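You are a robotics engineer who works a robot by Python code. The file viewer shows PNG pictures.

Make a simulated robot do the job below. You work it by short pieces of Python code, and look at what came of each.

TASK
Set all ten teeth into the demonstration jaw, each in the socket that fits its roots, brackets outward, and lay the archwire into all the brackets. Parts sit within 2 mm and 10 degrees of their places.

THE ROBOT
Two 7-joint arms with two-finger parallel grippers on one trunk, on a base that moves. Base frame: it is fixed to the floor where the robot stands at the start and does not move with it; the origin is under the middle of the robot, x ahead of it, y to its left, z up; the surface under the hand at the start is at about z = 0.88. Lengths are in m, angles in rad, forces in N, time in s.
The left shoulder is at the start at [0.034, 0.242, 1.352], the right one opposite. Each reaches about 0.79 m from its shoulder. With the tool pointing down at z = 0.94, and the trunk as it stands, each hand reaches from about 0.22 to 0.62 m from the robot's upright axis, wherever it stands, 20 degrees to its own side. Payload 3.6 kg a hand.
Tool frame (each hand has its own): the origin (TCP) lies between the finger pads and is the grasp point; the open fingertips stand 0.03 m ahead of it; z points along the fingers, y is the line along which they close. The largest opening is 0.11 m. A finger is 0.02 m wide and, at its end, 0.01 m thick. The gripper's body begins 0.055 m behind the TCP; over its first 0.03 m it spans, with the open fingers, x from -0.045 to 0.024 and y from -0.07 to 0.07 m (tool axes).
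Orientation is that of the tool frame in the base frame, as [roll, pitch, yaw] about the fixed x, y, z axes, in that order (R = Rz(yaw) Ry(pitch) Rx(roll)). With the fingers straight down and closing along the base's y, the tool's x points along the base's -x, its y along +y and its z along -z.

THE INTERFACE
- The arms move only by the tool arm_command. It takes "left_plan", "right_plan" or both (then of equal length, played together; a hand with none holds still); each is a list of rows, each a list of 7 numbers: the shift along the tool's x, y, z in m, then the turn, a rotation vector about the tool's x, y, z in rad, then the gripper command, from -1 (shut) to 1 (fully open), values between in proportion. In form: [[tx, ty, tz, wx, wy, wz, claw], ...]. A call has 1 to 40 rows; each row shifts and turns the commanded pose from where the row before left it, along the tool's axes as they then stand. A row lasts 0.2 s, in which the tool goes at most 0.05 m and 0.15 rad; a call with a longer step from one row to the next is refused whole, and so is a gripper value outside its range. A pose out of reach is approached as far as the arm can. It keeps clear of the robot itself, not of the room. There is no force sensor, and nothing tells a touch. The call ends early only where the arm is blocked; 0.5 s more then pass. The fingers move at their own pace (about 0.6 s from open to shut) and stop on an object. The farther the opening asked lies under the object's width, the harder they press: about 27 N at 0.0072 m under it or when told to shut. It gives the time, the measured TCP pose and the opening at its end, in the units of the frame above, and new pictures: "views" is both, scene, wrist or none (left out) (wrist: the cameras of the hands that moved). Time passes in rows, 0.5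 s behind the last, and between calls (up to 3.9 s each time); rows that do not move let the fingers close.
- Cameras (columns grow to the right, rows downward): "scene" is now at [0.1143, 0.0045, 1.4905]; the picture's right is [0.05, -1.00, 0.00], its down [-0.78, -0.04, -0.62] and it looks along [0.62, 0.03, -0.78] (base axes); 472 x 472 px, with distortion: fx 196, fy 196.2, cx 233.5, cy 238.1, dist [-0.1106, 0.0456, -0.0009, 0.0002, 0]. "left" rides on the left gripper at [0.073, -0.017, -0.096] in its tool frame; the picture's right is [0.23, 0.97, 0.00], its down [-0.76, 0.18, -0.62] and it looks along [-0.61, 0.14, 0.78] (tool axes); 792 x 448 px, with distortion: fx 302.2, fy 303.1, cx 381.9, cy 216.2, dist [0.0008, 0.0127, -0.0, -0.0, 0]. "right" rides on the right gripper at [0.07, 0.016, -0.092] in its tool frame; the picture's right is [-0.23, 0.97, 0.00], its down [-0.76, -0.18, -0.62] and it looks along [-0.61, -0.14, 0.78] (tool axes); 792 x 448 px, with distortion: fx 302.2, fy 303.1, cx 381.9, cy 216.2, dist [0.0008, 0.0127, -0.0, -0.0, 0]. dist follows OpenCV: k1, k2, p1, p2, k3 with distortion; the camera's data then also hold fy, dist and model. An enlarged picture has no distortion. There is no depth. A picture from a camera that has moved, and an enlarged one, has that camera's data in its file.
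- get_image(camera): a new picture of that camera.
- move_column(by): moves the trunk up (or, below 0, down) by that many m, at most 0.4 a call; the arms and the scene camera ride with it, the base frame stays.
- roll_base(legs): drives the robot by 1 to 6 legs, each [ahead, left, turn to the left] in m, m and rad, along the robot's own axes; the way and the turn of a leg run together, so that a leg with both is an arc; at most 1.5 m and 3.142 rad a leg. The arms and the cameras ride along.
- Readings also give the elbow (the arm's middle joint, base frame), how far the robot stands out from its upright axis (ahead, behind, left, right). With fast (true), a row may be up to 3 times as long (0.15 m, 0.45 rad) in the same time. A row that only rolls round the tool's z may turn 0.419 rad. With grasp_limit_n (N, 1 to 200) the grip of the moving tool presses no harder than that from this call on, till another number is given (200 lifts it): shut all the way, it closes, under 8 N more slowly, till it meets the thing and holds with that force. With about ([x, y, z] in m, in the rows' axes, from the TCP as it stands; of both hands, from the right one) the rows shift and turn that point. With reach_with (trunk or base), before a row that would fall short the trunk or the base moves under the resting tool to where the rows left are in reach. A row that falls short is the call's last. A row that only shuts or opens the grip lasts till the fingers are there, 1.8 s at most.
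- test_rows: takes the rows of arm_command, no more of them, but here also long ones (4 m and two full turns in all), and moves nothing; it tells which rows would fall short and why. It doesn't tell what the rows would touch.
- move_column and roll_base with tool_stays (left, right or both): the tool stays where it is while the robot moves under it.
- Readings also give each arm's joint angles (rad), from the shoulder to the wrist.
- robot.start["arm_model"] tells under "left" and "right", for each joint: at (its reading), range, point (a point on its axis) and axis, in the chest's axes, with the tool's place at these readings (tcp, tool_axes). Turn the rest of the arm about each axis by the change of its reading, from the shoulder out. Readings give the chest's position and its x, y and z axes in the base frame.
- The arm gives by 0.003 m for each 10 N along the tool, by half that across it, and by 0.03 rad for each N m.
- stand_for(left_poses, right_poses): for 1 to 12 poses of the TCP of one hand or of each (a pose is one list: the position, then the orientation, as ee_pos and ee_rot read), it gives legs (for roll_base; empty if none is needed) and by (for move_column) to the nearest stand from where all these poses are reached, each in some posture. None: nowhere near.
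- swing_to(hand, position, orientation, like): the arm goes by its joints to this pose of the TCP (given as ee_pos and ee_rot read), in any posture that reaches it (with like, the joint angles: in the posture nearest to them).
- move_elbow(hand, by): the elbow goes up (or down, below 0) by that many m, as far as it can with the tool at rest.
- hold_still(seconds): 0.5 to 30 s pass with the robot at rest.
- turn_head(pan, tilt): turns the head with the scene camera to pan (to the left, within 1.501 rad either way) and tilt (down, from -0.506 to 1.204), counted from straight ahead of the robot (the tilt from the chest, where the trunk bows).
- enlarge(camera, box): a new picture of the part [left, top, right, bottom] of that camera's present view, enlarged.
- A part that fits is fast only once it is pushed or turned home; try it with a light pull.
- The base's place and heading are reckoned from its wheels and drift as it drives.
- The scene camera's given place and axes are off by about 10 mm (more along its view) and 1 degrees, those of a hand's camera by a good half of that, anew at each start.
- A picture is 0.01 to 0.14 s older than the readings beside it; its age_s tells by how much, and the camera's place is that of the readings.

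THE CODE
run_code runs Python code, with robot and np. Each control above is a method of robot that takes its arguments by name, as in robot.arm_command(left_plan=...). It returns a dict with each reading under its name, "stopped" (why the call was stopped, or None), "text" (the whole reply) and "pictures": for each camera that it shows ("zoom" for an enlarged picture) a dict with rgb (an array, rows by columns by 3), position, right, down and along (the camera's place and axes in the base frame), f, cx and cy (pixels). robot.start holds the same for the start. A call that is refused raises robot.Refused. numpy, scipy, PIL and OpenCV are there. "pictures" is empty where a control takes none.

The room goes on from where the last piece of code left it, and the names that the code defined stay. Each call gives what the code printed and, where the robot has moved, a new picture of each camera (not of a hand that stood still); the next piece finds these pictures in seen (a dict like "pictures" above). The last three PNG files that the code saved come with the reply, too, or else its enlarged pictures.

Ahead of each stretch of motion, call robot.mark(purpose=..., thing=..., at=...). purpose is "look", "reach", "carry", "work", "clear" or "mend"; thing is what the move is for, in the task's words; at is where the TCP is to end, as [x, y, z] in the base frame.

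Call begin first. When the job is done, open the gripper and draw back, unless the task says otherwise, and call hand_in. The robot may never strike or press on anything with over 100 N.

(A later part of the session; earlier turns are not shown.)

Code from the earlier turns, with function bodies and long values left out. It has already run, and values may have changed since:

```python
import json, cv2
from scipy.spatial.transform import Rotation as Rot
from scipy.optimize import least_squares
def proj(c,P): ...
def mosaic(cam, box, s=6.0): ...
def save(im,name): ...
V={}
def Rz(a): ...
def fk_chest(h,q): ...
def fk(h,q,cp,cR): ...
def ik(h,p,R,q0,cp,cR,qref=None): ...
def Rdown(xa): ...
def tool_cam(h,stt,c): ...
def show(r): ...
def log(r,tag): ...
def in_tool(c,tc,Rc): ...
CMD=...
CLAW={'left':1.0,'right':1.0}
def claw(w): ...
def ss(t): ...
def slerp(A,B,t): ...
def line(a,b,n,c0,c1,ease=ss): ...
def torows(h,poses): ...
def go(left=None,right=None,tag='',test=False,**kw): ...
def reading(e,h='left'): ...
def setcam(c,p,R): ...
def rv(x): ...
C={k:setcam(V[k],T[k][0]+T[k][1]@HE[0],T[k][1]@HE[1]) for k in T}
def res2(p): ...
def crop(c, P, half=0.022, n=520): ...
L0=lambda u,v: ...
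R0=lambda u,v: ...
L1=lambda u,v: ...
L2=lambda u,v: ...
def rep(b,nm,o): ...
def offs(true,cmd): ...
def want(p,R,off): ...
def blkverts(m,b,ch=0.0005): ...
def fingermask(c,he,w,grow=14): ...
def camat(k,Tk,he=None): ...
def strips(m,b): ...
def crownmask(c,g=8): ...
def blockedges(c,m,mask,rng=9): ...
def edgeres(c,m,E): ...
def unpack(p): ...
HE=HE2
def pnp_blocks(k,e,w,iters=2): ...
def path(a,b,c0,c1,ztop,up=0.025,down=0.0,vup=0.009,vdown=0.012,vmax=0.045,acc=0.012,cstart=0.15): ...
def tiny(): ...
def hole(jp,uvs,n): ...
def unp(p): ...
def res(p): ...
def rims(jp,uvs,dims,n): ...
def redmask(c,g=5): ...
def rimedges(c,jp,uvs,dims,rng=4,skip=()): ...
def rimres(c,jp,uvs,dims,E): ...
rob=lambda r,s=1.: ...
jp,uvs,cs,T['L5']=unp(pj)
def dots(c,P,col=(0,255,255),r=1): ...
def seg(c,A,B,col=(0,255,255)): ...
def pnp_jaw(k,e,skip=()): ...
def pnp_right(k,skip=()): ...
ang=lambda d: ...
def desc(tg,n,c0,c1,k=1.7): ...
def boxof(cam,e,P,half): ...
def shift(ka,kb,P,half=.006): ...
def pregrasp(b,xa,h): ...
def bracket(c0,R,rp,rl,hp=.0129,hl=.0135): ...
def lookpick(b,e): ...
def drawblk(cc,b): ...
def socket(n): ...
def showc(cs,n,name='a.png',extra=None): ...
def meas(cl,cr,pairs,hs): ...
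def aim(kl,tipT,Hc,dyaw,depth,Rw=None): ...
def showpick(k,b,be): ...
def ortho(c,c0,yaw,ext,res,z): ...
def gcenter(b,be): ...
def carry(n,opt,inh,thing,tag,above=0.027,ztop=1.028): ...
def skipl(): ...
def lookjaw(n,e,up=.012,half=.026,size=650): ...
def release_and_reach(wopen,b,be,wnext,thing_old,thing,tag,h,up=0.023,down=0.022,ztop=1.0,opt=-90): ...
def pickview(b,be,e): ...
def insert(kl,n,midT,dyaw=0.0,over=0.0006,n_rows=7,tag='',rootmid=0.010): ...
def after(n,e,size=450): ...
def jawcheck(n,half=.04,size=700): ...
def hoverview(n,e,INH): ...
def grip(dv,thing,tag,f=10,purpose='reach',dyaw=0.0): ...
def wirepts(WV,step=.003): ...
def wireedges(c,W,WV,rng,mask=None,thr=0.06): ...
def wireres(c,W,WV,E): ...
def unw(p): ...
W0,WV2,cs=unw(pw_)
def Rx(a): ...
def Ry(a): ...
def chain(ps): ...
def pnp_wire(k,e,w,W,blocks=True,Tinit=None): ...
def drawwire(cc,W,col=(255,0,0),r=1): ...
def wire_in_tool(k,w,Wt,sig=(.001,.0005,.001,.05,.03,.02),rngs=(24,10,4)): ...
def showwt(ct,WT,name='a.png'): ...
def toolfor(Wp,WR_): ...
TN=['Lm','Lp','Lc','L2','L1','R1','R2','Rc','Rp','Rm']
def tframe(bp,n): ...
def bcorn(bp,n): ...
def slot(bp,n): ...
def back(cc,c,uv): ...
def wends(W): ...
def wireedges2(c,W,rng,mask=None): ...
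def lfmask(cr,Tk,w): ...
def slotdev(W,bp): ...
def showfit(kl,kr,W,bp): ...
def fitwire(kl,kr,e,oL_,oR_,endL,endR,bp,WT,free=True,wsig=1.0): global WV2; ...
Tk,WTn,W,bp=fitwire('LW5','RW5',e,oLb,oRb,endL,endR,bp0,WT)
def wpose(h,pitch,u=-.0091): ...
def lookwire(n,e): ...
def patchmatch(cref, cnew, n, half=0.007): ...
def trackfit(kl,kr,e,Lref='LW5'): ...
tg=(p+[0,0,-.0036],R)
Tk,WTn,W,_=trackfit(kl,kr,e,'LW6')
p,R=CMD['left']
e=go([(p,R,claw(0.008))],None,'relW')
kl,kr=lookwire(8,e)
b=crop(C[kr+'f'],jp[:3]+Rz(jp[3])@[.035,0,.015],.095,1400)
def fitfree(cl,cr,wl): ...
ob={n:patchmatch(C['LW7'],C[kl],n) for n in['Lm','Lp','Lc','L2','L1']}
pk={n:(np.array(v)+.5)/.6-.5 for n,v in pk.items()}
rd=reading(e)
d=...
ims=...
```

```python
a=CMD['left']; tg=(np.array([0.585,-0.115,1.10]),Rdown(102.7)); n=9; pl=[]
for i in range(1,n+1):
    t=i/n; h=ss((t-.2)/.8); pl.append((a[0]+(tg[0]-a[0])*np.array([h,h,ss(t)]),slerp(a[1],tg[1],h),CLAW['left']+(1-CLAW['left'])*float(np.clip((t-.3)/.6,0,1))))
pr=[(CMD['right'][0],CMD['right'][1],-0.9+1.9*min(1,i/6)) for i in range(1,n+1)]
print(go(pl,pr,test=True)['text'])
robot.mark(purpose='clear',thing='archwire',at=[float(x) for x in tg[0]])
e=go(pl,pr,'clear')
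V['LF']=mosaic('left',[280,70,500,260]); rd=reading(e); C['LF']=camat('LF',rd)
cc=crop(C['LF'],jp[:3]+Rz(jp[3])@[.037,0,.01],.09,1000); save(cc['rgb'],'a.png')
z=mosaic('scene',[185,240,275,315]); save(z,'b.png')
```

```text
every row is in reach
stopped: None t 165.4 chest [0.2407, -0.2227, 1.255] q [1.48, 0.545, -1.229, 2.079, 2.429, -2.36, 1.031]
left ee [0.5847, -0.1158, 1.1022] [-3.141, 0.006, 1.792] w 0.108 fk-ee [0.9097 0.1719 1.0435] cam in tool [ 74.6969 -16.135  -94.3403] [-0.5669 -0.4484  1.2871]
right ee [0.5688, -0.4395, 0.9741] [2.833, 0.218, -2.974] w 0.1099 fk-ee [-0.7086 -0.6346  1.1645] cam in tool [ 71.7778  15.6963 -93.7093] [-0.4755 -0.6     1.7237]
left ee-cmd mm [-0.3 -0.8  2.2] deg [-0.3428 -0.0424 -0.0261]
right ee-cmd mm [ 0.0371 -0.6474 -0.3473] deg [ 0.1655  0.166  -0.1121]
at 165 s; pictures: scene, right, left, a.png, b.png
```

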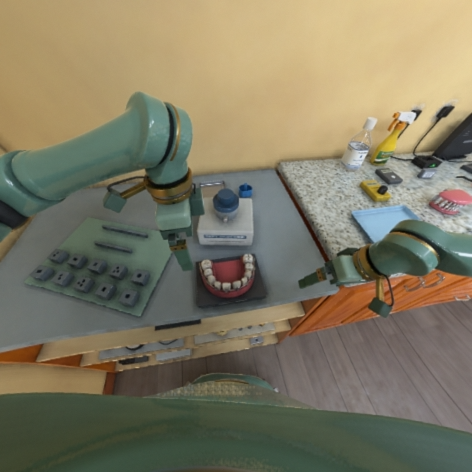

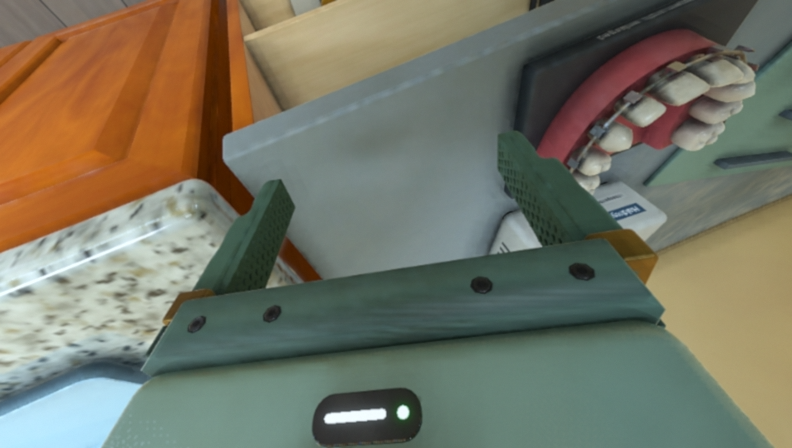

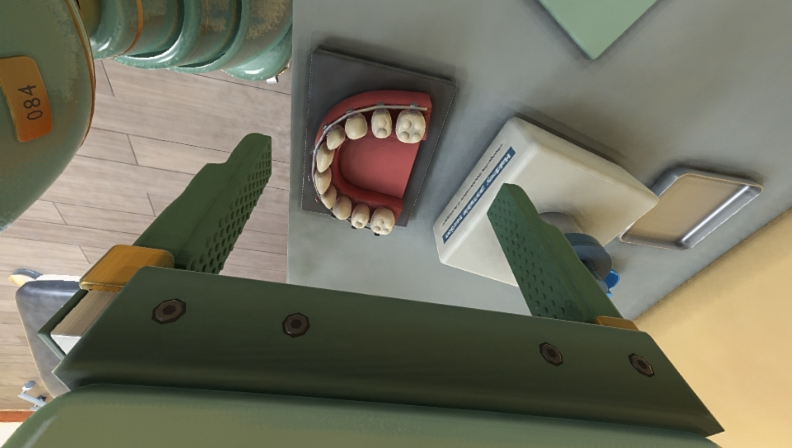

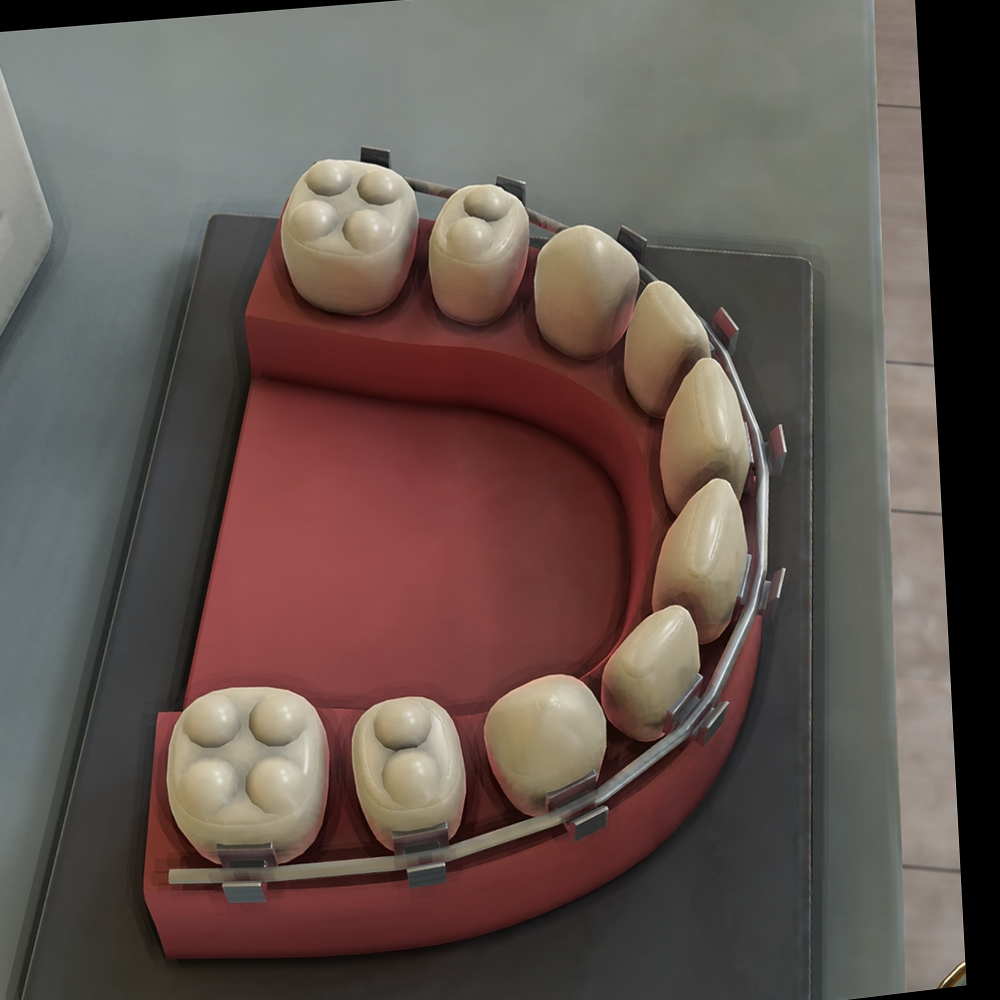

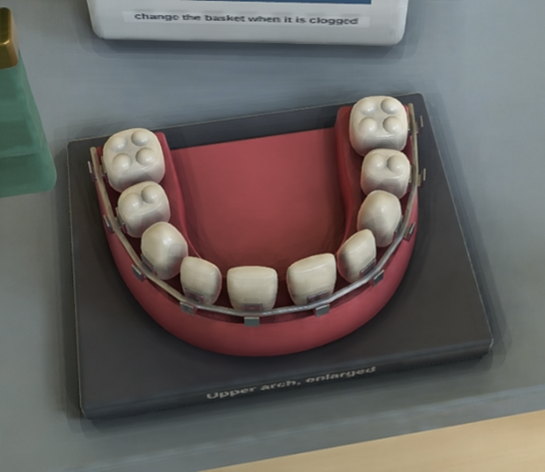

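Request:
hand_in()

```text
Handed in.
```

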